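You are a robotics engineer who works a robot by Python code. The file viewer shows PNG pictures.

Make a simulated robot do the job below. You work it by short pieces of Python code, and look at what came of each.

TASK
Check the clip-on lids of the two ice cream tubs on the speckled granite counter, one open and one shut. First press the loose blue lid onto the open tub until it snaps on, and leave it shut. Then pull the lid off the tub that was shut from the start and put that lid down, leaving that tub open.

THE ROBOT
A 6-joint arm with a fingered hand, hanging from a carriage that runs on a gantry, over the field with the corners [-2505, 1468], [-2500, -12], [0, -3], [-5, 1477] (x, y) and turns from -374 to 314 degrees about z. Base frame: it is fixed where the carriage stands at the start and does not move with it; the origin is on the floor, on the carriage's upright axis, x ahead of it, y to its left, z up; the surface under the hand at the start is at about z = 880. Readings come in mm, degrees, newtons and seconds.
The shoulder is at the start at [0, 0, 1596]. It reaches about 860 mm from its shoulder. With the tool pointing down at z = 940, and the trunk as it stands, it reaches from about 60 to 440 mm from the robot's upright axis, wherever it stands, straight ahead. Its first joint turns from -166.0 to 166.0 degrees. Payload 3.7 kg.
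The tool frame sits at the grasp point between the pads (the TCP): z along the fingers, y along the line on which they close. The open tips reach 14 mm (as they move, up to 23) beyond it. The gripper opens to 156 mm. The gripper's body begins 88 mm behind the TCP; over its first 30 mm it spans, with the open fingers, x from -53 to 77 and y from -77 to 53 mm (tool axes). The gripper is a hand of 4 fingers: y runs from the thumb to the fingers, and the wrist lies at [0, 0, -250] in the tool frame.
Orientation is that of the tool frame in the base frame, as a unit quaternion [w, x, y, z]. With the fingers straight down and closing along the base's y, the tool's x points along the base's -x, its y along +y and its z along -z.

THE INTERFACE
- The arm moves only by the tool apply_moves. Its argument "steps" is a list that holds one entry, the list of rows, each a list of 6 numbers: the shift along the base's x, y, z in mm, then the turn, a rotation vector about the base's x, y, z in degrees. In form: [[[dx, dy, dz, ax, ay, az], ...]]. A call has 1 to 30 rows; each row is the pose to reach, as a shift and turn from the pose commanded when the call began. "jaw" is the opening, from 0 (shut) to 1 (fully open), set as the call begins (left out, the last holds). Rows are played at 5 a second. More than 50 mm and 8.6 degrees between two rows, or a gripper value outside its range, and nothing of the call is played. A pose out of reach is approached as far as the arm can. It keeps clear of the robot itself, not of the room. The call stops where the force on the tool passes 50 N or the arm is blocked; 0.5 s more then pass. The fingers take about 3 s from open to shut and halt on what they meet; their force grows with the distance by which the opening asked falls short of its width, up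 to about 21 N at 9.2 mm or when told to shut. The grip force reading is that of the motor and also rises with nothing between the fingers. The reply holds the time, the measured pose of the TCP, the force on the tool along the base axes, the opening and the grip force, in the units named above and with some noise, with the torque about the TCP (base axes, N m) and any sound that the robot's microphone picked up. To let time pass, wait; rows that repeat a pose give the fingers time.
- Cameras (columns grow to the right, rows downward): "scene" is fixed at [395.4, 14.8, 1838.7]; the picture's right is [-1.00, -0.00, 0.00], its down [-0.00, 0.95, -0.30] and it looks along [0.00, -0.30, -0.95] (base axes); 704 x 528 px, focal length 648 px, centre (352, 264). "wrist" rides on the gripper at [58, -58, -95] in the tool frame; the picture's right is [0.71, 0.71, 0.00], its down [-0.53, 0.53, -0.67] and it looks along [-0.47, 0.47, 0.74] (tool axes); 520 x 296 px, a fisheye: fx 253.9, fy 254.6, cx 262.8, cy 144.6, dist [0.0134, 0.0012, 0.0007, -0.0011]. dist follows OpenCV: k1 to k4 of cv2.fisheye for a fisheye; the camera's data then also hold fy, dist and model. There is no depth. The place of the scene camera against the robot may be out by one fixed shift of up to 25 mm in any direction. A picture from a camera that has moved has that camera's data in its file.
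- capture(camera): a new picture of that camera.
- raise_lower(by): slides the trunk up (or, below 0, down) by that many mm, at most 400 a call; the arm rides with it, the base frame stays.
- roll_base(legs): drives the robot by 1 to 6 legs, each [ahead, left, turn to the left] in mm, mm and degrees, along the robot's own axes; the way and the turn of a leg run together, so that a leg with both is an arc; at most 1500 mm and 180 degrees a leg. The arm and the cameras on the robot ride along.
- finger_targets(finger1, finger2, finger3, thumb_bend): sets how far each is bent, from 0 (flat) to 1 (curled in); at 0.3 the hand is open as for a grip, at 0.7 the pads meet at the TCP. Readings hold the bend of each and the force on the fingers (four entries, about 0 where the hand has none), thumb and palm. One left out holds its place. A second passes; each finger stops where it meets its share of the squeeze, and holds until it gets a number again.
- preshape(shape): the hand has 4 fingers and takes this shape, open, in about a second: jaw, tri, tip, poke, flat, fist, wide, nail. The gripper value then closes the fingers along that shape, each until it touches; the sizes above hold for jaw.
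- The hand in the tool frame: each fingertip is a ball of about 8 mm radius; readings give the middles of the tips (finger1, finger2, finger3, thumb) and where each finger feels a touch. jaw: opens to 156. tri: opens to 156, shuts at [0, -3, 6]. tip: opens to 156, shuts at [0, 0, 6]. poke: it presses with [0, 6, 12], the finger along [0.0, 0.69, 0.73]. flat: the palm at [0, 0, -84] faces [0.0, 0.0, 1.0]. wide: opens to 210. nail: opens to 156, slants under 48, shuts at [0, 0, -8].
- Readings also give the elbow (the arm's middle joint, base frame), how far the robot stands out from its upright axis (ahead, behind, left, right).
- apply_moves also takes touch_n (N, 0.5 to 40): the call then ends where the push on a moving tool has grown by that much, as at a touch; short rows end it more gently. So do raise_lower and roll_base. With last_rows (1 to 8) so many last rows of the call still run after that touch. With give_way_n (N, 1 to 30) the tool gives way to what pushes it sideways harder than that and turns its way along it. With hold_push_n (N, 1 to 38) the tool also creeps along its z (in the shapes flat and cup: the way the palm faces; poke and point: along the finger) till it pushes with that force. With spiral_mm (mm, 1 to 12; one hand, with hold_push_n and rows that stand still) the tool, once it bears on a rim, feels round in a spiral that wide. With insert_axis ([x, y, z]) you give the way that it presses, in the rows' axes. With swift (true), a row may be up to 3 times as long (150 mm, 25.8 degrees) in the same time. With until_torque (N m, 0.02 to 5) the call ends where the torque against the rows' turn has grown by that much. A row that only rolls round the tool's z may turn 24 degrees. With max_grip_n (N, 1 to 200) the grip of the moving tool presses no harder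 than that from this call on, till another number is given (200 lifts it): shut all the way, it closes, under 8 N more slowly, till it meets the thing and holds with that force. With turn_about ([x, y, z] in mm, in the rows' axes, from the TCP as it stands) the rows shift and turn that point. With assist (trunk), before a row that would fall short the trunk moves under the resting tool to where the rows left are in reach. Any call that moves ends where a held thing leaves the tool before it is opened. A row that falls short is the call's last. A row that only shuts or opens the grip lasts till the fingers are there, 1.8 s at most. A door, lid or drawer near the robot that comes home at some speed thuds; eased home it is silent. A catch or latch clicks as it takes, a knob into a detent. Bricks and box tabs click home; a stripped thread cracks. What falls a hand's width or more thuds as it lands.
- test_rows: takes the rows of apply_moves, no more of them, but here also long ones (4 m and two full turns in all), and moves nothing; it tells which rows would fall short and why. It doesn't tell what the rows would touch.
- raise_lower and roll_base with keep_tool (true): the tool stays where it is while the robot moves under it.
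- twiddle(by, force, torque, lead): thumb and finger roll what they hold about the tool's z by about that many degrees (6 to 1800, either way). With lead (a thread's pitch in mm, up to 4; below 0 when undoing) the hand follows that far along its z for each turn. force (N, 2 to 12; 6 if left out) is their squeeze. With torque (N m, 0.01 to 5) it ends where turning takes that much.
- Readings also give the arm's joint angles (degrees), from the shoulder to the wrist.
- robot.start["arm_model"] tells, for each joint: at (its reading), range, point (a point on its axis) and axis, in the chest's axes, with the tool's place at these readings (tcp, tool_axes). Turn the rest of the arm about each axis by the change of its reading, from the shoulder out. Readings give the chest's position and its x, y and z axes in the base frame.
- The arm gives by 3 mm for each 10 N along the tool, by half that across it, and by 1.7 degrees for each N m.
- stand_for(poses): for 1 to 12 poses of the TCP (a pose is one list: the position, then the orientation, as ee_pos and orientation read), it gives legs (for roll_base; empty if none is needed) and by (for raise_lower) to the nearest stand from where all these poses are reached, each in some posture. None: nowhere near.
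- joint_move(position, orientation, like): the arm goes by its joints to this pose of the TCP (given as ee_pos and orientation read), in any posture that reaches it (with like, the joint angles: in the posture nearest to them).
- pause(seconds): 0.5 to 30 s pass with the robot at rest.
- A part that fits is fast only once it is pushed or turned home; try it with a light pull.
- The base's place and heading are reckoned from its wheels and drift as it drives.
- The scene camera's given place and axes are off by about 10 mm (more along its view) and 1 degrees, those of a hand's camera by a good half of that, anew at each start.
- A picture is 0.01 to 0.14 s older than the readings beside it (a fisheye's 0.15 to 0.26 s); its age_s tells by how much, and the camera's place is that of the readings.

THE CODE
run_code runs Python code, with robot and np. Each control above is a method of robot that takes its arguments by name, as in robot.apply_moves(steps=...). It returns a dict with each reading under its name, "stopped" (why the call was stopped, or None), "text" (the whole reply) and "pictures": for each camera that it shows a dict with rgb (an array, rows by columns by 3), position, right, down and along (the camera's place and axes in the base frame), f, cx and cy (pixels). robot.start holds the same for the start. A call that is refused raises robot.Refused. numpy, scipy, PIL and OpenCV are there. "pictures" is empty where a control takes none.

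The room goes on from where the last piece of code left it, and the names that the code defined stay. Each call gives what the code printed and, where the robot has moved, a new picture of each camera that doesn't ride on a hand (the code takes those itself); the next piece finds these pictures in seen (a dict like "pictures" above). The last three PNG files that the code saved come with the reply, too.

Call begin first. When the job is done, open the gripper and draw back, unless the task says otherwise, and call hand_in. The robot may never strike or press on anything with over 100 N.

Request:
begin()

```text
The code runs in /workdir/runs/start0.
clock: 0.0
ee_pos: [129.7, -472.2, 1113.5]
orientation: [-0.001, 0.0, 1.0, 0.0]
contact_force: [0.3, -0.1, -0.6]
moment: [-0.04, 0.0, -0.02]
gripper_width: 156.1
grip_force: 0.0
shape: jaw
bend: [0.3, 0.3, 0.3, 0.3]
finger forces: [0.0, 0.0, 0.1, 0.0, 0.0, 0.0]
fingertips: [[85.9, -0.2, 5.8], [-0.3, 85.6, 5.4], [-86.2, -0.5, 6.3], [0.3, -85.9, 6.6]]
joint angles: [74.8, 34.9, 0.0, 68.3, 0.0, -103.2, -164.8]
elbow: [59.0, -216.9, 1336.1]
trunk travel left (down, up): [-663.0, 16.0]
robot x, y, heading: [-0.9, -2.2, -0.1]
stands out: [284.0, 94.0, 94.0, 567.0]
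chest position: [-0.0, 0.5, 1595.8]
chest axes: [[1.0, 0.0, 0.0], [0.0, 1.0, 0.0], [0.0, 0.0, 1.0]]
at 0 s; pictures: scene
```

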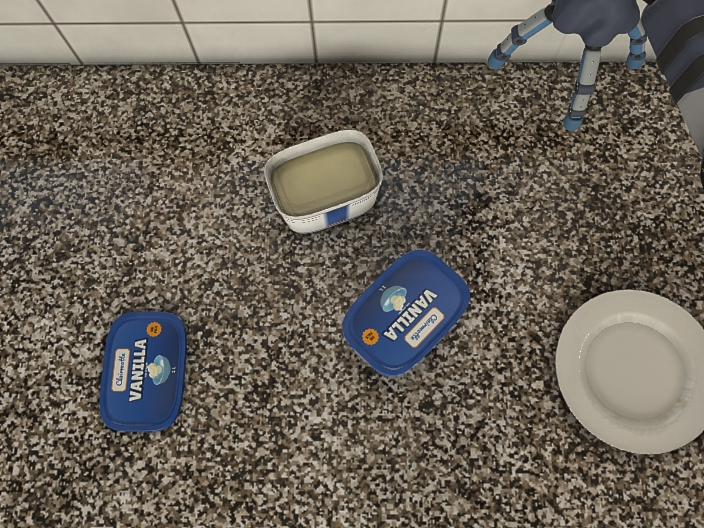

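```python
import json
from PIL import Image
for k,v in robot.start.items():
    if k=='pictures':
        for c,p in v.items():
            print(c,{a:(b if a!='rgb' else b.shape) for a,b in p.items()})
    else: print(k,v)
r=robot.capture(camera='wrist')
print(r.keys())
p=r['pictures']['wrist']
print({a:(b if a!='rgb' else b.shape) for a,b in p.items()})
Image.fromarray(p['rgb']).resize((1040,592),Image.LANCZOS).save('w.png')
s=robot.start['pictures']['scene']
Image.fromarray(s['rgb']).resize((1408,1056),Image.LANCZOS).save('s.png')
```

```text
stopped None
text clock: 0.0
ee_pos: [129.7, -472.2, 1113.5]
orientation: [-0.001, 0.0, 1.0, 0.0]
contact_force: [0.3, -0.1, -0.6]
moment: [-0.04, 0.0, -0.02]
gripper_width: 156.1
grip_force: 0.0
shape: jaw
bend: [0.3, 0.3, 0.3, 0.3]
finger forces: [0.0, 0.0, 0.1, 0.0, 0.0, 0.0]
fingertips: [[85.9, -0.2, 5.8], [-0.3, 85.6, 5.4], [-86.2, -0.5, 6.3], [0.3, -85.9, 6.6]]
joint angles: [74.8, 34.9, 0.0, 68.3, 0.0, -103.2, -164.8]
elbow: [59.0, -216.9, 1336.1]
trunk travel left (down, up): [-663.0, 16.0]
robot x, y, heading: [-0.9, -2.2, -0.1]
stands out: [284.0, 94.0, 94.0, 567.0]
chest position: [-0.0, 0.5, 1595.8]
chest axes: [[1.0, 0.0, 0.0], [0.0, 1.0, 0.0], [0.0, 0.0, 1.0]]
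clock 0.0
ee_pos [129.7, -472.2, 1113.5]
orientation [-0.001, 0.0, 1.0, 0.0]
contact_force [0.3, -0.1, -0.6]
moment [-0.04, 0.0, -0.02]
gripper_width 156.1
grip_force 0.0
shape jaw
bend [0.3, 0.3, 0.3, 0.3]
finger forces [0.0, 0.0, 0.1, 0.0, 0.0, 0.0]
fingertips [[85.9, -0.2, 5.8], [-0.3, 85.6, 5.4], [-86.2, -0.5, 6.3], [0.3, -85.9, 6.6]]
joint angles [74.8, 34.9, 0.0, 68.3, 0.0, -103.2, -164.8]
elbow [59.0, -216.9, 1336.1]
trunk travel left (down, up) [-663.0, 16.0]
robot x, y, heading [-0.9, -2.2, -0.1]
stands out [284.0, 94.0, 94.0, 567.0]
chest position [-0.0, 0.5, 1595.8]
chest axes [[1.0, 0.0, 0.0], [0.0, 1.0, 0.0], [0.0, 0.0, 1.0]]
scene {'position': array([ 395.4,   14.8, 1838.7]), 'right': array([-1.    , -0.0044,  0.    ]), 'down': array([-0.0042,  0.9548, -0.2972]), 'along': array([ 0.0013, -0.2972, -0.9548]), 'f': 648.4, 'cx': 352.0, 'cy': 264.0, 'age_s': 0.055, 'rgb': (528, 704, 3)}
wrist {'position': array([  69.4, -529.4, 1208.5]), 'right': array([-0.7068,  0.7074, -0.0015]), 'down': array([0.5262, 0.5273, 0.6671]), 'along': array([ 0.4727,  0.4708, -0.745 ]), 'f': 253.9, 'cx': 262.8, 'cy': 144.6, 'fy': 254.6, 'dist': array([ 0.0134,  0.0012,  0.0007, -0.0011]), 'model': 'fisheye', 'age_s': 0.204, 'rgb': (296, 520, 3)}
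arm_model {'at': [74.83, 34.92, 0.0, 68.26, -0.03, -103.18, -164.8], 'range': [[-164.0, 164.0], [-66.0, 124.0], [0.0, 0.0], [2.0, 147.0], [-84.0, 84.0], [-115.0, 115.0], [-172.0, 172.0]], 'point': [[0.0, 0.0, 98.4], [0.0, 0.0, 0.0], [15.3, -56.2, -83.5], [58.4, -215.3, -258.2], [109.5, -403.8, -248.5], [128.2, -472.6, -231.8], [128.2, -472.6, -301.8]], 'axis': [[0.0, 0.0, -1.0], [-0.9651, -0.2618, 0.0], [0.0, 0.0, 0.0], [-0.9651, -0.2618, 0.0], [0.0597, -0.22, -0.9737], [-0.965, -0.2623, 0.0001], [-0.0001, 0.0, -1.0]], 'slides': [False, False, False, False, False, False, False], 'tcp': [128.2, -472.6, -482.2], 'tool_axes': [[-1.0, 0.0, 0.0001], [0.0, 1.0, 0.0], [-0.0001, 0.0, -1.0]]}
dict_keys(['stopped', 'text', 'taken', 'pictures'])
{'position': array([  69.4, -529.4, 1208.5]), 'right': array([-0.7068,  0.7074, -0.0015]), 'down': array([0.5262, 0.5273, 0.6671]), 'along': array([ 0.4727,  0.4708, -0.745 ]), 'f': 253.9, 'cx': 262.8, 'cy': 144.6, 'fy': 254.6, 'dist': array([ 0.0134,  0.0012,  0.0007, -0.0011]), 'model': 'fisheye', 'age_s': 0.204, 'rgb': (296, 520, 3)}
at 0 s; pictures: w.png, s.png
```

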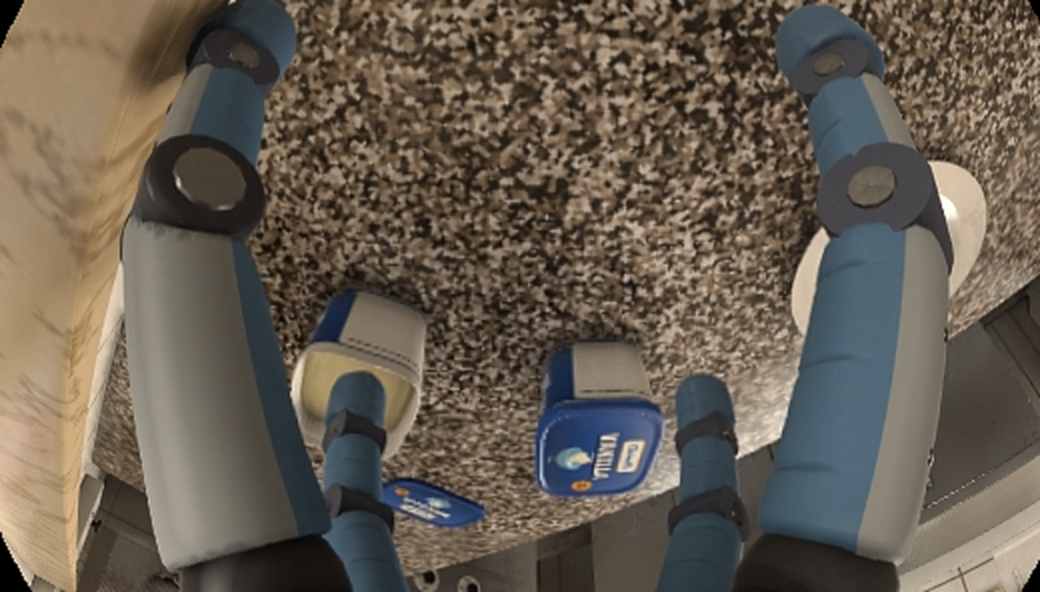

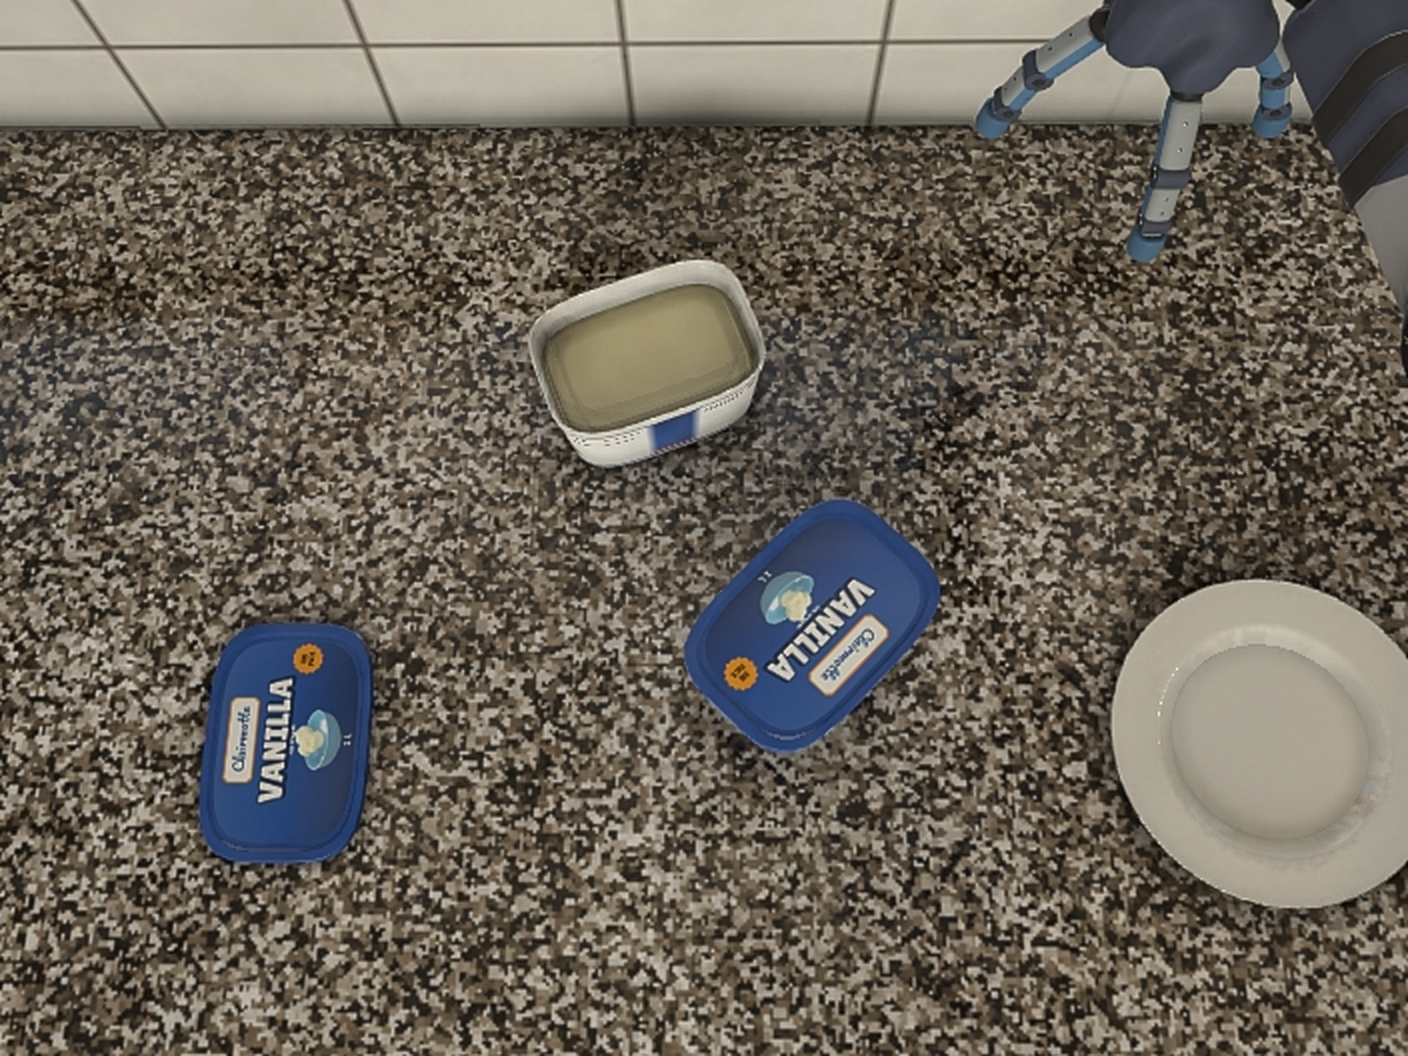

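```python
import cv2
from scipy.spatial.transform import Rotation as Rot
def ray(p,u,v):
    if p.get('model')=='fisheye':
        K=np.array([[p['f'],0,p['cx']],[0,p['fy'],p['cy']],[0,0,1.]])
        xd=(u-p['cx'])/p['f']; yd=(v-p['cy'])/p['fy']
        rd=np.hypot(xd,yd); th=rd; k=p['dist']
        for _ in range(20):
            th=rd/(1+k[0]*th**2+k[1]*th**4+k[2]*th**6+k[3]*th**8)
        s=np.sin(th)/max(rd,1e-9)
        d=xd*s*np.array(p['right'])+yd*s*np.array(p['down'])+np.cos(th)*np.array(p['along'])
    else:
        d=(u-p['cx'])/p['f']*np.array(p['right'])+(v-p['cy'])/p['f']*np.array(p['down'])+np.array(p['along'])
    return np.array(p['position'],float),d/np.linalg.norm(d)
def onz(p,u,v,z):
    o,d=ray(p,u,v); return o+d*(z-o[2])/d[2]
def proj(p,X):
    X=np.atleast_2d(X)-np.array(p['position'])
    x=X@np.array(p['right']); y=X@np.array(p['down']); z=X@np.array(p['along'])
    if p.get('model')=='fisheye':
        r=np.hypot(x,y); th=np.arctan2(r,z); k=p['dist']
        td=th*(1+k[0]*th**2+k[1]*th**4+k[2]*th**6+k[3]*th**8)
        return np.stack([p['cx']+p['f']*td*x/np.maximum(r,1e-9),p['cy']+p['fy']*td*y/np.maximum(r,1e-9)],1)
    return np.stack([p['cx']+p['f']*x/z,p['cy']+p['f']*y/z],1)
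def tri(rays):
    A=np.zeros((3,3));b=np.zeros(3)
    for o,d in rays:
        M=np.eye(3)-np.outer(d,d);A+=M;b+=M@o
    X=np.linalg.solve(A,b)
    return X,[np.linalg.norm(np.cross(X-o,d)) for o,d in rays]
def crop(p,box,sc,name):
    im=Image.fromarray(p['rgb']).crop(box); im=im.resize((int(im.width*sc),int(im.height*sc)),Image.BICUBIC); im.save(name)
s0=robot.start['pictures']['scene']; w0=p
np.set_printoptions(precision=1,suppress=True)
print('lid',onz(s0,143,371,890))
for z in (940,960,980):
    print(z,'open',onz(s0,323,174,z),'shut',onz(s0,406,313,z))
print('plate',onz(s0,638,371,890))
print('wall',onz(s0,352,64,880))
print('orange',tri([ray(s0,370,337),ray(w0,291,243)]))
print('orange lid',tri([ray(s0,154,329.5),ray(w0,200.5,245.5)]))
for u,v in [(235/2,626/2),(365/2,630/2),(350/2,855/2),(205/2,855/2)]: print(onz(s0,u,v,890))
crop(s0,(250,110,410,250),7,'a.png');crop(s0,(330,235,490,390),7,'b.png');crop(s0,(80,295,210,445),7,'c.png')
```

```text
lid [ 700.6 -115.8  890. ]
940 open [ 441.3 -407.8  940. ] shut [ 319.7 -192.5  940. ]
960 open [ 440.2 -398.3  960. ] shut [ 321.4 -187.9  960. ]
980 open [ 439.2 -388.9  980. ] shut [ 323.1 -183.3  980. ]
plate [ -20.9 -119.   890. ]
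wall [ 398.3 -642.4  880. ]
orange (array([ 370.2, -150. ,  974.4]), [np.float64(1.9939033784207463), np.float64(1.9939033784207245)])
orange lid (array([ 689.2, -175.5,  887.5]), [np.float64(2.860229063794399), np.float64(2.860229063794494)])
[ 747.4 -202.1  890. ]
[ 649.9 -199.5  890. ]
[647.1 -36.1 890. ]
[750.1 -35.6 890. ]
at 0 s; pictures: a.png, b.png, c.png
```

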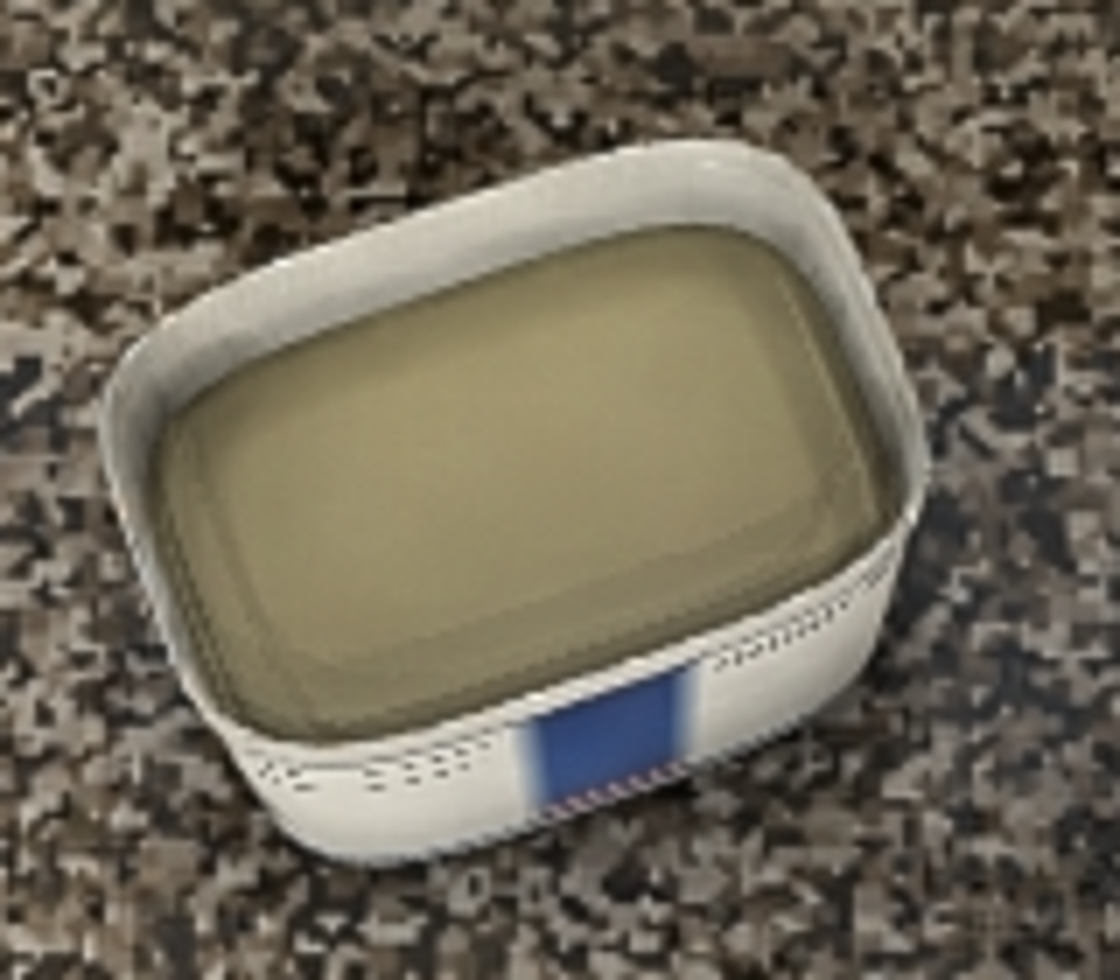

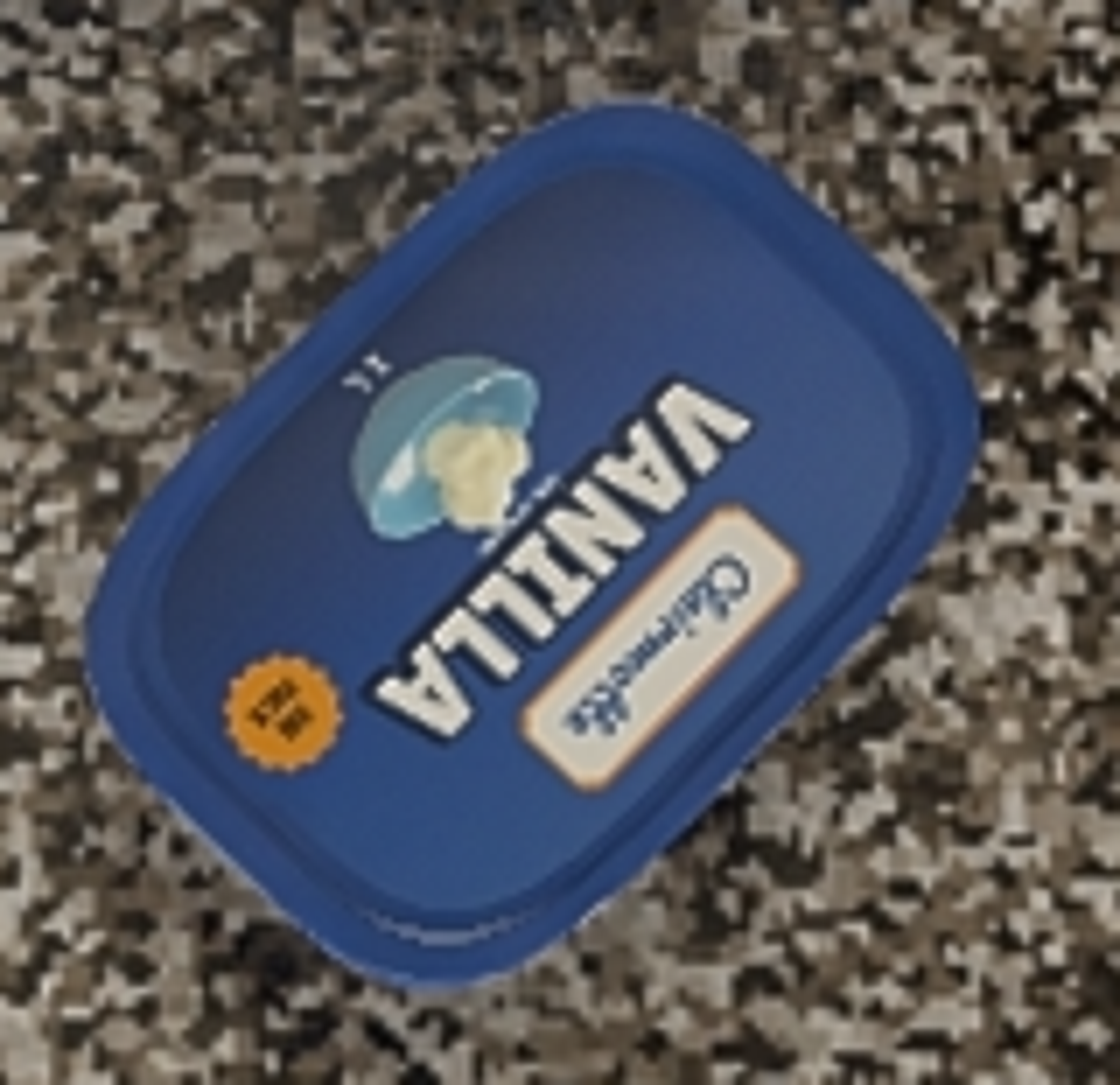

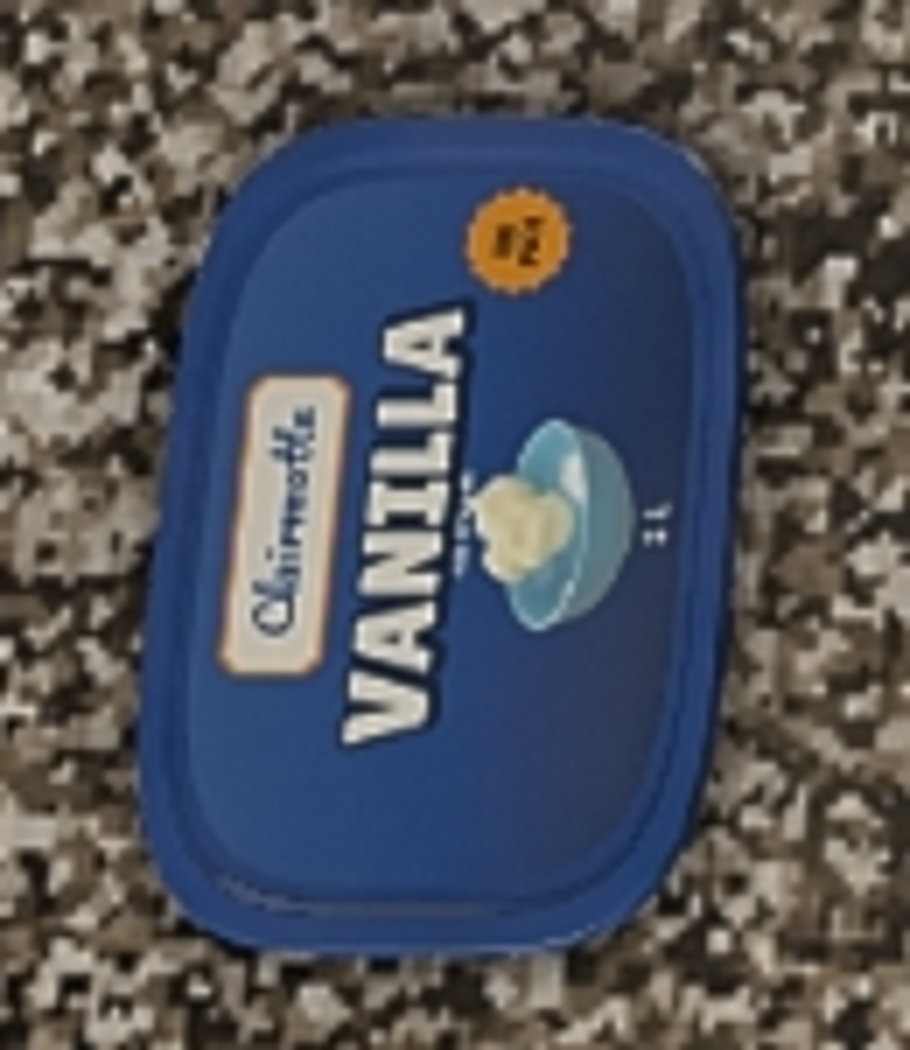

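```python
def q2R(q): return Rot.from_quat([q[1],q[2],q[3],q[0]])
def R2q(R): q=R.as_quat(); return [float(q[3]),float(q[0]),float(q[1]),float(q[2])]
RD=Rot.from_matrix(np.diag([-1.,1,-1]))
def Rdown(yaw): return Rot.from_euler('z',yaw,degrees=True)*RD
last=dict(robot.start)
def show(r,full=False):
    global last
    if 'ee_pos' in r: last=r
    if full: print(r['text']); return
    R=q2R(r['orientation']); M=R.as_matrix()
    yaw=np.degrees(np.arctan2(-M[0,1],M[1,1]))
    print('t',r['clock'],'pos',r['ee_pos'],'yaw %.1f'%yaw,'zax',np.round(M[:,2],3).tolist(),'F',r['contact_force'],'M',r['moment'],'w',r['gripper_width'],'g',r['grip_force'],'stop',r['stopped'])
    extra=[l for l in r['text'].split('\n') if l.split(':')[0] not in ('clock','ee_pos','orientation','contact_force','moment','gripper_width','grip_force','shape','bend','finger forces','fingertips','joint angles','elbow','trunk travel left (down, up)','robot x, y, heading','stands out','chest position','chest axes')]
    if extra: print('   ',extra)
def fing(r=None):
    r=r or last
    print('   bend',r['bend'],'ff',r['finger forces'],'tips',r['fingertips'])
def rows_to(pos,R=None,step=30,astep=6):
    p0=np.array(last['ee_pos']); R0=q2R(last['orientation'])
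    d=np.array(pos,float)-p0
    rv=np.zeros(3) if R is None else (R*R0.inv()).as_rotvec(degrees=True)
    n=int(max(1,np.ceil(np.linalg.norm(d)/step),np.ceil(np.linalg.norm(rv)/astep)))
    return [list(map(float,np.r_[d*i/n,rv*i/n])) for i in range(1,n+1)]
def goto(pos,R=None,step=30,astep=6,hold=1,**kw):
    rows=rows_to(pos,R,step,astep)
    rows=rows+[rows[-1]]*hold
    assert len(rows)<=30,len(rows)
    r=robot.apply_moves(steps=[rows],**kw); show(r); return r
def wshot(name=None,sc=2):
    p=robot.capture(camera='wrist')['pictures']['wrist']
    if name: Image.fromarray(p['rgb']).resize((520*sc,296*sc),Image.BICUBIC).save(name)
    return p
def sshot():
    return robot.capture(camera='scene')['pictures']['scene']
for pose in ([700,-116,888]+R2q(Rdown(90)),[590,-116,888]+R2q(Rdown(90)),[440,-390,975]+R2q(Rdown(20)),[322,-185,975]+R2q(Rdown(45))):
    print(robot.stand_for(poses=[pose]))
r=goto([150,-330,1130],Rdown(0))
print(r['text'])
w1=wshot('w.png')
```

```text
{'stopped': None, 'text': 'legs: None\nby: None', 'legs': None, 'by': None, 'pictures': {}}
{'stopped': None, 'text': 'legs: None\nby: None', 'legs': None, 'by': None, 'pictures': {}}
{'stopped': None, 'text': 'legs: None\nby: None', 'legs': None, 'by': None, 'pictures': {}}
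{'stopped': None, 'text': 'legs: []\nby: -100.0', 'legs': [], 'by': -100.0, 'pictures': {}}
t 1.1 pos [143.2, -382.7, 1121.5] yaw -0.0 zax [0.0, -0.004, -1.0] F [-0.4, 0.6, -0.5] M [-0.03, 0.04, -0.02] w 156.1 g 0.1 stop None
    ['out of reach, approached as far as the arm can: row 4 (row 4: joint 5 at its end (1 is at the shoulder); short by 25.0 mm and 0.0 degrees)', "joints allow a turn about the tool's z of: [330.0, -10.0]"]
clock: 1.1
ee_pos: [143.2, -382.7, 1121.5]
orientation: [0.0, 0.0, 1.0, -0.002]
contact_force: [-0.4, 0.6, -0.5]
moment: [-0.03, 0.04, -0.02]
gripper_width: 156.1
grip_force: 0.1
shape: jaw
bend: [0.3, 0.3, 0.3, 0.3]
finger forces: [0.1, 0.0, 0.0, 0.1, 0.0, 0.0]
fingertips: [[85.9, -0.2, 5.8], [-0.3, 85.6, 5.4], [-86.2, -0.5, 6.3], [0.3, -85.9, 6.6]]
joint angles: [69.6, 20.6, 0.0, 94.7, -0.2, -115.1, -159.4]
elbow: [54.0, -141.1, 1290.0]
out of reach, approached as far as the arm can: row 4 (row 4: joint 5 at its end (1 is at the shoulder); short by 25.0 mm and 0.0 degrees)
joints allow a turn about the tool's z of: [330.0, -10.0]
trunk travel left (down, up): [-663.0, 16.0]
robot x, y, heading: [-0.9, -2.2, -0.1]
stands out: [284.0, 94.0, 94.0, 478.0]
chest position: [-0.0, 0.5, 1595.8]
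chest axes: [[1.0, 0.0, 0.0], [0.0, 1.0, 0.0], [0.0, 0.0, 1.0]]
at 1 s; pictures: scene, w.png
```

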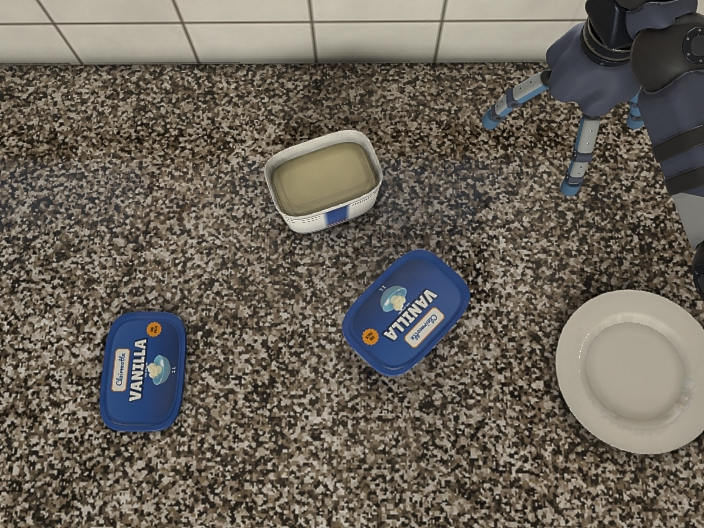

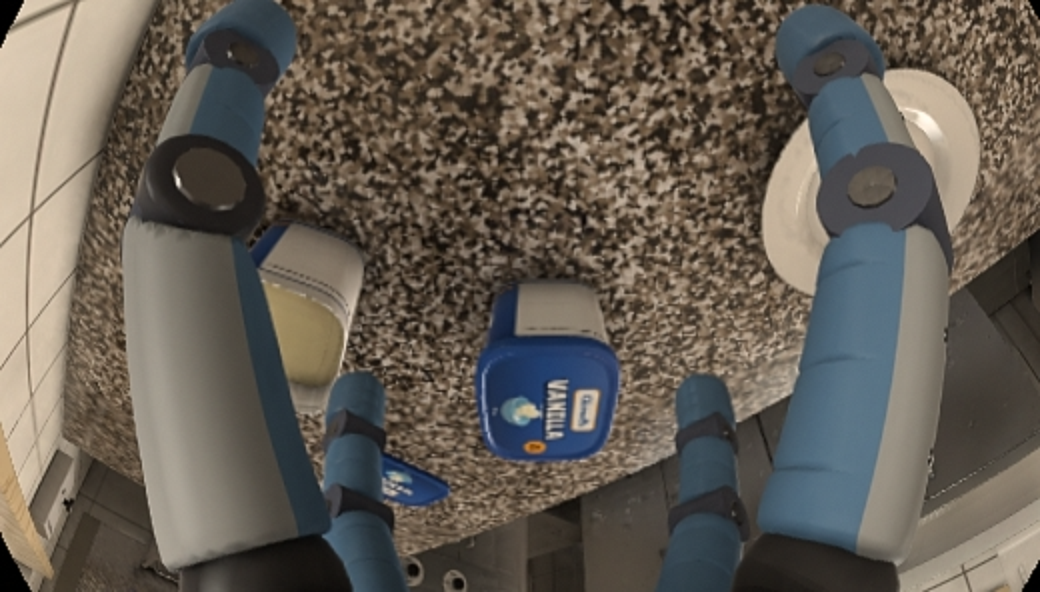

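```python
np.set_printoptions(precision=3,suppress=True)
for p,pts in ((w0,[(117,0),(95,25),(60,135),(48,200),(38,235)]),(w1,[(1,213),(14,250),(25,285)])):
    for u,v in pts:
        o,d=ray(p,u,v); print(o,d,'dy/dz',d[1]/d[2])
am=robot.start['arm_model']
AT=np.array(am['at']);PT=np.array(am['point']);AX=np.array(am['axis']);RG=np.array(am['range'])
def fk(q,zc=1595.8):
    R=np.eye(3);t=np.zeros(3);pts=[]
    for i in range(7):
        pts.append(R@PT[i]+t+[0,0,zc])
        if np.linalg.norm(AX[i])<.5: continue
        Ri=Rot.from_rotvec(AX[i]/np.linalg.norm(AX[i])*np.radians(q[i]-AT[i])).as_matrix()
        t=R@(PT[i]-Ri@PT[i])+t; R=R@Ri
    return R@np.array(am['tcp'])+t+[0,0,zc], R@np.array(am['tool_axes']).T, np.array(pts)
from scipy.optimize import least_squares
def ik(pos,R,zc,q0=None):
    idx=[0,1,3,4,5,6]
    best=None
    az=-np.degrees(np.arctan2(pos[1],pos[0]))
    for q7 in ((-120,0,120) if q0 is None else (None,)):
        x0=np.array([az,50,50,0,-90,q7]) if q0 is None else np.array(q0)[idx]
        def f(x):
            q=np.zeros(7);q[idx]=x;p,M,_=fk(q,zc)
            return np.r_[p-pos,5*(Rot.from_matrix(M)*R.inv()).as_rotvec(degrees=True)]
        s=least_squares(f,np.clip(x0,RG[idx,0]+.1,RG[idx,1]-.1),bounds=(RG[idx,0],RG[idx,1]))
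        if best is None or s.cost<best.cost-1e-6: best=s
    q=np.zeros(7);q[idx]=best.x
    return q,np.sqrt(2*best.cost),fk(q,zc)[2][3]
print(fk(last['joint angles'])[0])
np.set_printoptions(precision=1,suppress=True)
for zc in (1400,1330,1270,1200,1150):
    print(zc,'tub',ik(np.array([440,-390,975.]),Rdown(20),zc))
    print(zc,'lid',ik(np.array([570,-116,888.]),Rdown(0),zc))
print(robot.test_rows(steps=[[[297,-7,-146,0,0,20]]])['text'])
```

```text
[  69.4 -529.4 1208.5] [ 0.424 -0.299 -0.855] dy/dz 0.3500125303861297
[  69.4 -529.4 1208.5] [ 0.523 -0.308 -0.794] dy/dz 0.38775637171960603
[  69.4 -529.4 1208.5] [ 0.817 -0.19  -0.544] dy/dz 0.349837538120062
[  69.4 -529.4 1208.5] [ 0.927 -0.116 -0.356] dy/dz 0.32466368755105623
[  69.4 -529.4 1208.5] [ 0.967 -0.095 -0.236] dy/dz 0.40369082409047863
[  85.  -439.8 1217.6] [ 0.944 -0.243 -0.225] dy/dz 1.0813514123778762
[  85.  -439.8 1217.6] [ 0.978 -0.15  -0.147] dy/dz 1.02383719320455
[  85.  -439.8 1217.6] [ 0.996 -0.073 -0.061] dy/dz 1.1945002580483917
[ 142.245 -382.696 1121.835]
1400 tub (array([  41.6,   67.5,    0. ,   13.4,    0. ,  -80.5, -151.6]), np.float64(3.2244909010327376), array([ 244.7, -216.9, 1302.6]))
1400 lid (array([  11.5,   59.4,    0. ,   13.4,    0. ,  -70.1, -101.5]), np.float64(22.525746290241944), array([ 303.8,  -61.8, 1257.5]))
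1330 tub (array([  41.6,   64. ,    0. ,   36.3,   -0. , -100.3, -151.6]), np.float64(1.438992586215039e-13), array([ 239.7, -212.5, 1212.5]))
1330 lid (array([  11.5,   65.8,    0. ,   13.4,    0. ,  -78.9, -101.5]), np.float64(2.5275193495343276), array([ 317.5,  -64.6, 1223. ]))
1270 tub (array([  41.6,   66.9,    0. ,   42.7,   -0. , -109.6, -151.6]), np.float64(2.533600133246503e-13), array([ 244. , -216.2, 1169.2]))
1270 lid (array([  11.5,   61. ,    0. ,   37.1,   -0. ,  -98.1, -101.5]), np.float64(6.952179588774968e-14), array([ 307.5,  -62.6, 1135.9]))
1200 tub (array([  41.6,   75. ,    0. ,   39.7,   -0. , -115. , -151.6]), np.float64(3.908577287246463), array([ 252.1, -223.5, 1145.8]))
1200 lid (array([  11.5,   63.7,    0. ,   46.1,   -0. , -109.8, -101.5]), np.float64(2.5008417761989357e-13), array([ 313.5,  -63.8, 1081.3]))
1150 tub (array([  41.6,   83.8,    0. ,   30.4,   -0. , -115. , -151.6]), np.float64(7.5501025678021305), array([ 255.4, -226.3, 1148.4]))
1150 lid (array([  11.5,   68.5,    0. ,   46.4,   -0. , -115. , -101.5]), np.float64(2.23120140118398), array([ 322. ,  -65.5, 1058. ]))
would fall short: row 1 (row 1: the arm is stretched; short by 105.0 mm and 7.0 degrees; the last pose is in reach with the trunk moved by -200.0 mm; with assist the robot looks for a place from which the rows are in reach)
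fingertips at the last pose, as now bent (base frame): [[358.0, -420.0, 970.0], [409.0, -310.0, 970.0], [519.0, -361.0, 971.0], [468.0, -471.0, 971.0]]
at 1 s; pictures: scene
```

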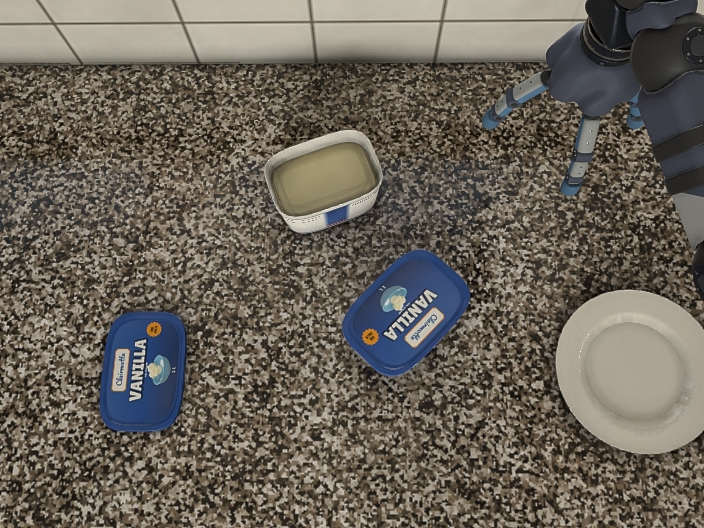

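```python
views=[]
def view(name=None):
    r=robot.pause(seconds=0.6); 
    global last
    last=r
    p=wshot(name); p=dict(p); p['ee']=np.array(r['ee_pos']); p['q']=np.array(r['orientation']); p['joints']=r['joint angles']; p['zc']=r['chest position'][2]; p['tips']=np.array(r['fingertips'])
    views.append(p); return p
def sheet(ps,name,sc=1.5,cols=2):
    W,H=int(520*sc),int(296*sc)
    im=Image.new('RGB',(W*cols,H*((len(ps)+cols-1)//cols)))
    for i,p in enumerate(ps): im.paste(Image.fromarray(p['rgb']).resize((W,H),Image.BICUBIC),((i%cols)*W,(i//cols)*H))
    im.save(name)
def sview():
    p=dict(sshot()); p['ee']=np.array(last['ee_pos']); p['q']=np.array(last['orientation']); p['tips']=np.array(last['fingertips']); sviews.append(p); return p
sviews=[]
r=goto([250,-380,1100],Rdown(0))
r=robot.preshape(shape='wide'); show(r); fing()
view(); sview()
r=goto([390,-350,1080],Rdown(0)); view(); sview()
for yaw in (-60,-120,-180,-240):
    r=goto([390,-350,1080],Rdown(yaw),astep=8); view(); sview()
sheet(views,'w.png')
```

```text
t 2.4 pos [245.7, -380.6, 1102.7] yaw 0.0 zax [-0.002, -0.002, -1.0] F [0.0, 0.5, -0.2] M [0.02, 0.02, -0.01] w 156.1 g 0.0 stop None
    ["joints allow a turn about the tool's z of: [320.0, -20.0]"]
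t 3.3 pos [245.3, -380.7, 1102.7] yaw -0.0 zax [0.0, -0.002, -1.0] F [-0.2, 0.1, 0.1] M [-0.02, 0.0, -0.02] w 208.5 g 0.1 stop None
   bend [0.07, 0.07, 0.07, 0.0] ff [0.0, 0.1, 0.1, 0.0, 0.0, 0.0] tips [[113.4, 0.4, -11.1], [0.3, 112.6, -11.8], [-113.4, 0.1, -11.0], [0.8, -113.4, -12.4]]
t 5.7 pos [391.6, -349.2, 1077.1] yaw -0.0 zax [0.0, -0.002, -1.0] F [0.6, 0.0, 0.5] M [-0.01, -0.01, -0.02] w 208.5 g 0.1 stop None
    ["joints allow a turn about the tool's z of: [310.0, -50.0]"]
t 8.4 pos [390.9, -351.6, 1082.4] yaw -60.0 zax [0.005, -0.003, -1.0] F [-1.0, 0.6, 0.0] M [0.02, -0.01, 0.01] w 208.5 g 0.1 stop None
    ["joints allow a turn about the tool's z of: [250.0, -110.0]"]
t 11.1 pos [389.1, -348.2, 1079.2] yaw -120.3 zax [0.003, -0.001, -1.0] F [0.3, -1.2, -0.4] M [-0.01, 0.01, -0.03] w 208.5 g 0.0 stop None
    ["joints allow a turn about the tool's z of: [190.0, -170.0]"]
t 13.6 pos [391.4, -352.4, 1080.2] yaw 179.5 zax [0.0, -0.0, -1.0] F [-0.2, -0.1, 0.1] M [-0.01, 0.04, -0.02] w 208.5 g 0.1 stop None
    ["joints allow a turn about the tool's z of: [130.0, -230.0]"]
t 16.4 pos [390.1, -348.7, 1081.1] yaw 120.1 zax [0.004, -0.005, -1.0] F [-0.4, -0.1, 0.1] M [0.02, 0.01, -0.02] w 208.5 g 0.1 stop None
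    ["joints allow a turn about the tool's z of: [70.0, -290.0]"]
at 17 s; pictures: scene, w.png
```

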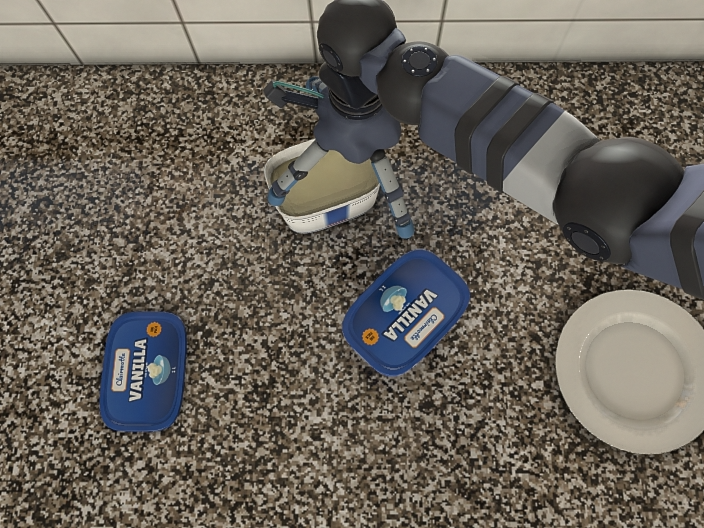

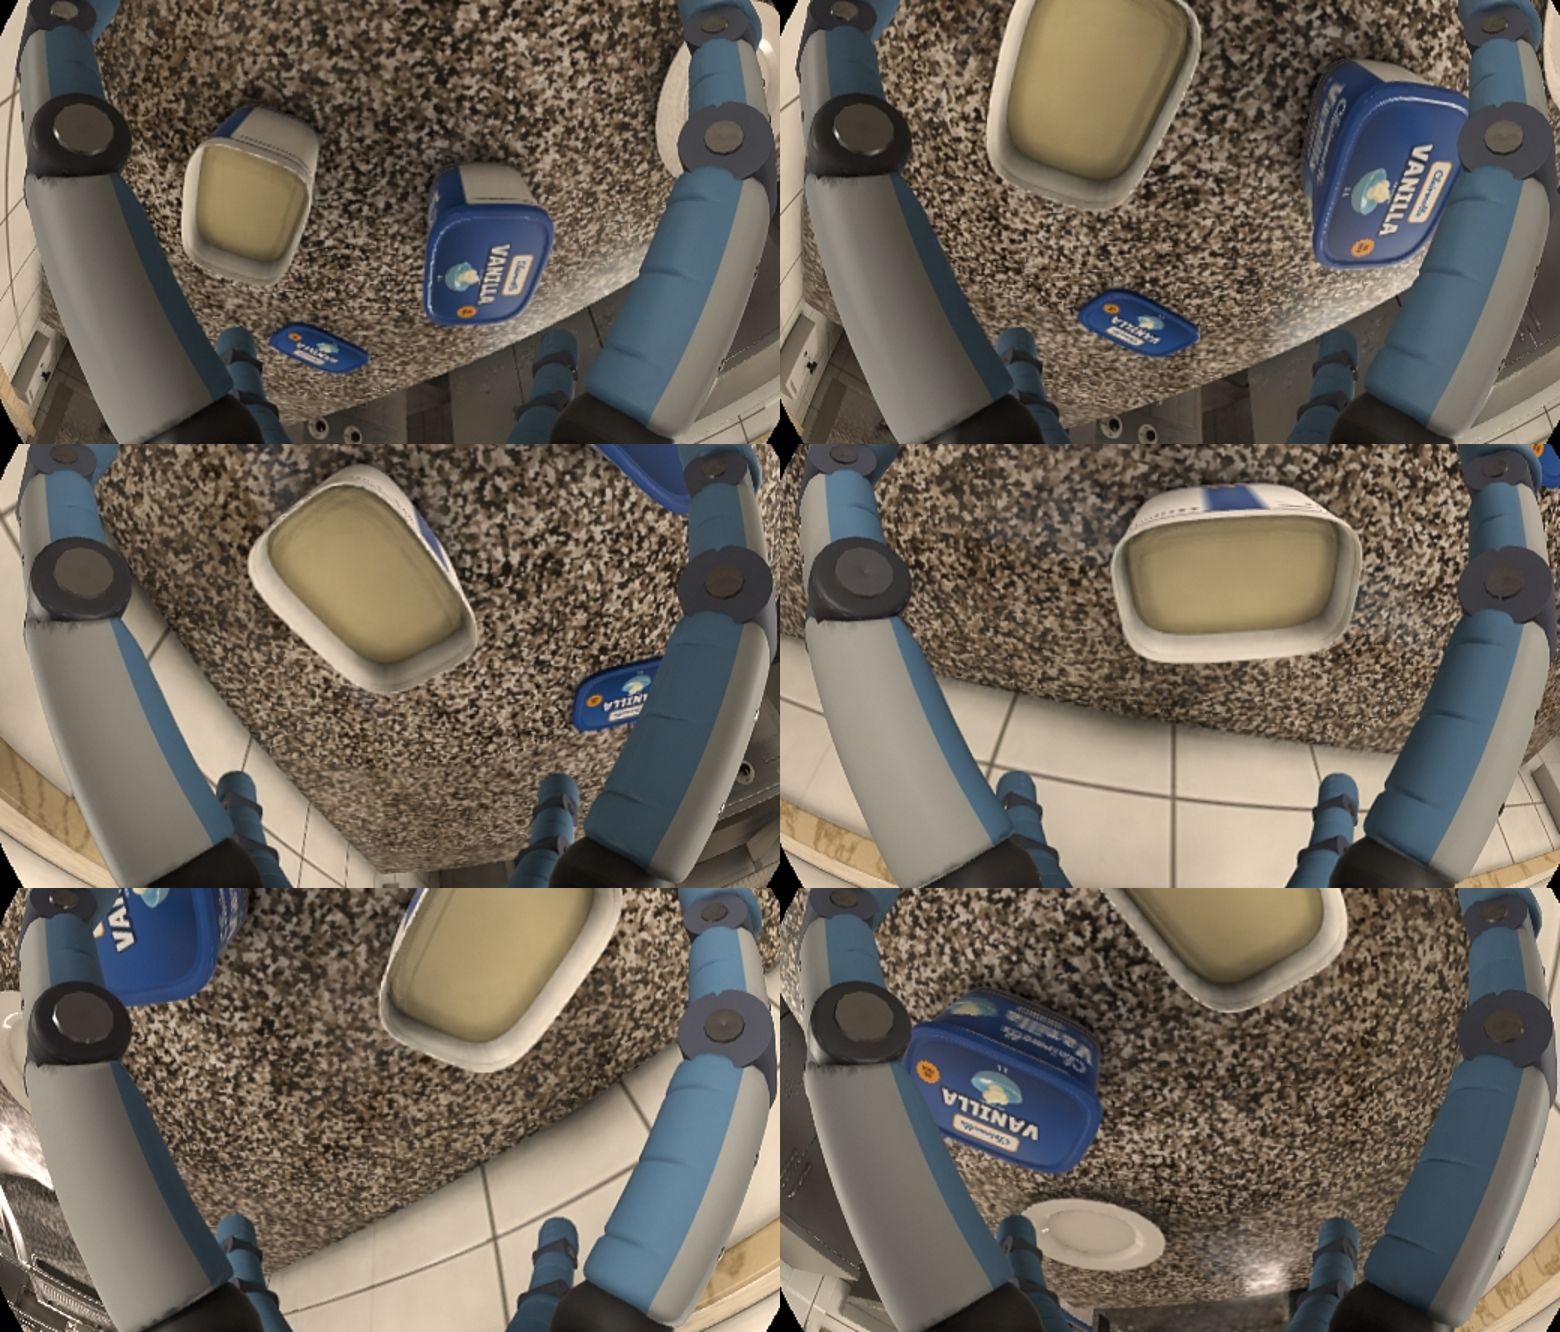

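```python
from scipy import ndimage as ndi
# finger mask for the wide shape: pixels that hardly change over the views
st=np.stack([v['rgb'].astype(float) for v in views])
fm=np.zeros((296,520),np.uint8)
cv2.fillPoly(fm,[np.array([(0,0),(66,0),(72,60),(92,85),(90,120),(145,215),(172,215),(200,296),(0,296)]),np.array([(520,0),(448,0),(450,70),(440,120),(395,215),(355,215),(335,296),(520,296)])],1)
def corr(p,par):
    # returns a corrected camera dict
    c=dict(p); B=np.stack([p['right'],p['down'],p['along']],1); U,_,Vt=np.linalg.svd(B); B=U@Vt
    c['position']=np.array(p['position'])+B@par[:3]
    B2=B@Rot.from_rotvec(np.radians(par[3:6])).as_matrix()
    c['right'],c['down'],c['along']=B2.T
    return c
X0,Y0,RES=0,-660,1.0; NX,NY=900,760
gx,gy=np.meshgrid(X0+np.arange(NX)*RES,Y0+np.arange(NY)*RES)
def ortho(p,z,mask=None):
    P=np.stack([gx.ravel(),gy.ravel(),np.full(gx.size,z)],1)
    uv=proj(p,P).astype(np.float32).reshape(NY,NX,2)
    im=cv2.remap(p['rgb'],uv[...,0],uv[...,1],cv2.INTER_CUBIC)
    ok=np.ones(p['rgb'].shape[:2],np.uint8) if mask is None else (1-mask).astype(np.uint8)
    m=cv2.remap(ok,uv[...,0],uv[...,1],cv2.INTER_NEAREST)
    if p.get('model')=='fisheye':
        m&=(np.hypot(gx-p['position'][0],gy-p['position'][1])<420).astype(np.uint8)
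    return im,m
def matches(pa,ma,pb,mb,z,search=40,hw=18,stepm=25):
    A,mA=ortho(pa,z,ma);B,mB=ortho(pb,z,mb)
    g=lambda I: ndi.gaussian_filter(I.astype(np.float32).mean(2),1.2)-ndi.gaussian_filter(I.astype(np.float32).mean(2),8)
    A=g(A);B=g(B);out=[]
    for y in range(hw+search,NY-hw-search,stepm):
        for x in range(hw+search,NX-hw-search,stepm):
            if not mA[y-hw:y+hw+1,x-hw:x+hw+1].all(): continue
            T=A[y-hw:y+hw+1,x-hw:x+hw+1]
            if T.std()<8: continue
            S=B[y-hw-search:y+hw+search+1,x-hw-search:x+hw+search+1]
            c=cv2.matchTemplate(S,T,cv2.TM_CCOEFF_NORMED)
            j,i=np.unravel_index(c.argmax(),c.shape)
            if c[j,i]<0.7 or min(i,j)==0 or max(i,j)==2*search: continue
            di=0.5*(c[j,i-1]-c[j,i+1])/(c[j,i-1]-2*c[j,i]+c[j,i+1]);dj=0.5*(c[j-1,i]-c[j+1,i])/(c[j-1,i]-2*c[j,i]+c[j+1,i])
            a=np.array([X0+x*RES,Y0+y*RES,z]);b=a+[(i+di-search)*RES,(j+dj-search)*RES,0]
            out.append(np.r_[proj(pa,a)[0],proj(pb,b)[0],b[:2]-a[:2]])
    return np.array(out).reshape(-1,6)
MM=[matches(v,fm,s0,None,880) for v in views]
for m in MM: print(len(m),np.median(m[:,4:],0) if len(m) else None,np.std(m[:,4:],0))
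```

```text
139 [ -6.8 -13.6] [4.  4.3]
133 [  1.9 -11.2] [3.2 4.3]
185 [ -2.9 -14. ] [7.6 7.1]
188 [ -7.  -17.2] [7.  7.4]
183 [ -9.  -13.9] [7.9 6.6]
165 [ -6.4 -15.2] [5.8 5.3]
at 17 s; pictures: none, as the robot has not moved
```

```python
def rays_v(p,uv):
    uv=np.atleast_2d(uv)
    if p.get('model')=='fisheye':
        xd=(uv[:,0]-p['cx'])/p['f']; yd=(uv[:,1]-p['cy'])/p['fy']; rd=np.hypot(xd,yd); th=rd.copy(); k=p['dist']
        for _ in range(6): th=rd/(1+k[0]*th**2+k[1]*th**4+k[2]*th**6+k[3]*th**8)
        s=np.sin(th)/np.maximum(rd,1e-9); c=np.stack([xd*s,yd*s,np.cos(th)],1)
    else:
        c=np.stack([(uv[:,0]-p['cx'])/p['f'],(uv[:,1]-p['cy'])/p['f'],np.ones(len(uv))],1)
    return c@np.stack([p['right'],p['down'],p['along']])
def onz_v(p,uv,z):
    d=rays_v(p,uv);o=np.array(p['position']);return o+d*((z-o[2])/d[:,2])[:,None]
def solve(views,MM,zprior=(880,5),x0=None):
    n=len(views)
    def f(x):
        wp,sp,z=x[:6],x[6:12],x[12]; S=corr(s0,sp); res=[]
        for i,(v,m) in enumerate(zip(views,MM)):
            if len(m)==0: continue
            W=corr(corr(v,wp),x[13+6*i:19+6*i])
            P=onz_v(S,m[:,2:4],z)
            e=(proj(W,P)-m[:,:2]).ravel()/0.6
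            res.append(np.sign(e)*np.sqrt(2*(np.sqrt(1+e*e)-1)))
        res+= [wp[:3]/5,wp[3:]/0.6,sp[:3]/20,sp[3:]/1.0,[(z-zprior[0])/zprior[1]],(x[13:].reshape(n,6)/[.6,.6,.6,.15,.15,.15]).ravel()]
        return np.concatenate(res)
    xx=np.zeros(13+6*n);xx[12]=880
    if x0 is not None: xx[:len(x0)]=x0
    s=least_squares(f,xx)
    cov=np.linalg.inv(s.jac.T@s.jac)
    return s,np.sqrt(np.diag(cov))
np.set_printoptions(precision=2,suppress=True)
sol,sd=solve(views,MM)
print(sol.x[:13],sd[:13],np.sqrt(np.mean(sol.fun**2)));print(sol.x[13:].reshape(-1,6))
def cams():
    return corr(s0,sol.x[6:12]),[corr(corr(v,sol.x[:6]),sol.x[13+6*i:19+6*i]) if 19+6*i<=len(sol.x) else corr(v,sol.x[:6]) for i,v in enumerate(views)]
S,W=cams()
MM=[matches(v,fm,S,None,sol.x[12],search=6) for v in W]
for m in MM: print(len(m),np.median(m[:,4:],0),np.std(m[:,4:],0))
sol,sd=solve(views,MM,x0=sol.x)
print(sol.x[:13],sd[:13],np.sqrt(np.mean(sol.fun**2)));print(sol.x[13:].reshape(-1,6))
S,W=cams()
# check: fingertips drawn in the scene views
ims=[]
for p in sviews:
    c=corr(p,sol.x[6:12]); T=q2R(p['q']).apply(p['tips'])+p['ee']; uv=proj(c,T)
    im=cv2.resize(p['rgb'],None,fx=3,fy=3,interpolation=cv2.INTER_CUBIC)
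    for u,v in uv: cv2.circle(im,(int(round(u*3+1)),int(round(v*3+1))),21,(255,0,0),1)
    cx=int(uv[:,0].mean()*3); ims.append(im[100:800,max(0,min(cx-350,1400)):max(0,min(cx-350,1400))+700])
Image.fromarray(np.hstack(ims[1:3])).save('a.png')
```

```text
[ -2.54   0.14  -1.92   0.13   0.29  -0.74  13.77   8.53  20.7   -0.17
  -0.95  -0.22 879.8 ] [0.62 2.34 2.74 0.07 0.2  0.22 2.32 1.69 5.72 0.07 0.12 0.28 3.62] 1.4951033765512434
[[ 0.46 -0.35  0.51  0.01  0.03  0.01]
 [ 0.3   0.66 -0.23 -0.02  0.05  0.04]
 [-0.26 -0.54  0.55  0.01 -0.01 -0.01]
 [-0.37  0.03  0.82  0.    0.03 -0.  ]
 [-0.37 -0.28 -0.03 -0.   -0.1  -0.01]
 [ 0.19  0.48 -1.65  0.    0.02 -0.08]]
139 [0.01 0.04] [0.16 0.15]
134 [-0.02  0.06] [0.12 0.15]
180 [0.1  0.02] [0.42 0.4 ]
179 [ 0.12 -0.03] [0.43 0.37]
173 [-0.04 -0.05] [0.26 0.52]
164 [-0.04  0.  ] [0.13 0.14]
[ -2.09   0.14  -1.96   0.12   0.19  -0.66  12.92   7.98  19.98  -0.2
  -0.9   -0.11 879.64] [0.61 2.34 2.74 0.07 0.2  0.22 2.29 1.68 5.7  0.07 0.12 0.27 3.61] 0.25394504886385577
[[ 0.38 -0.32  0.43  0.02  0.08  0.02]
 [ 0.37  0.39 -0.18 -0.04  0.02  0.04]
 [-0.22 -0.52  0.65  0.01 -0.03 -0.02]
 [-0.11  0.04  0.71 -0.01 -0.   -0.02]
 [-0.53  0.03  0.04  0.03 -0.09  0.01]
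 [ 0.08  0.38 -1.68 -0.01  0.04 -0.07]]
at 17 s; pictures: a.png
```

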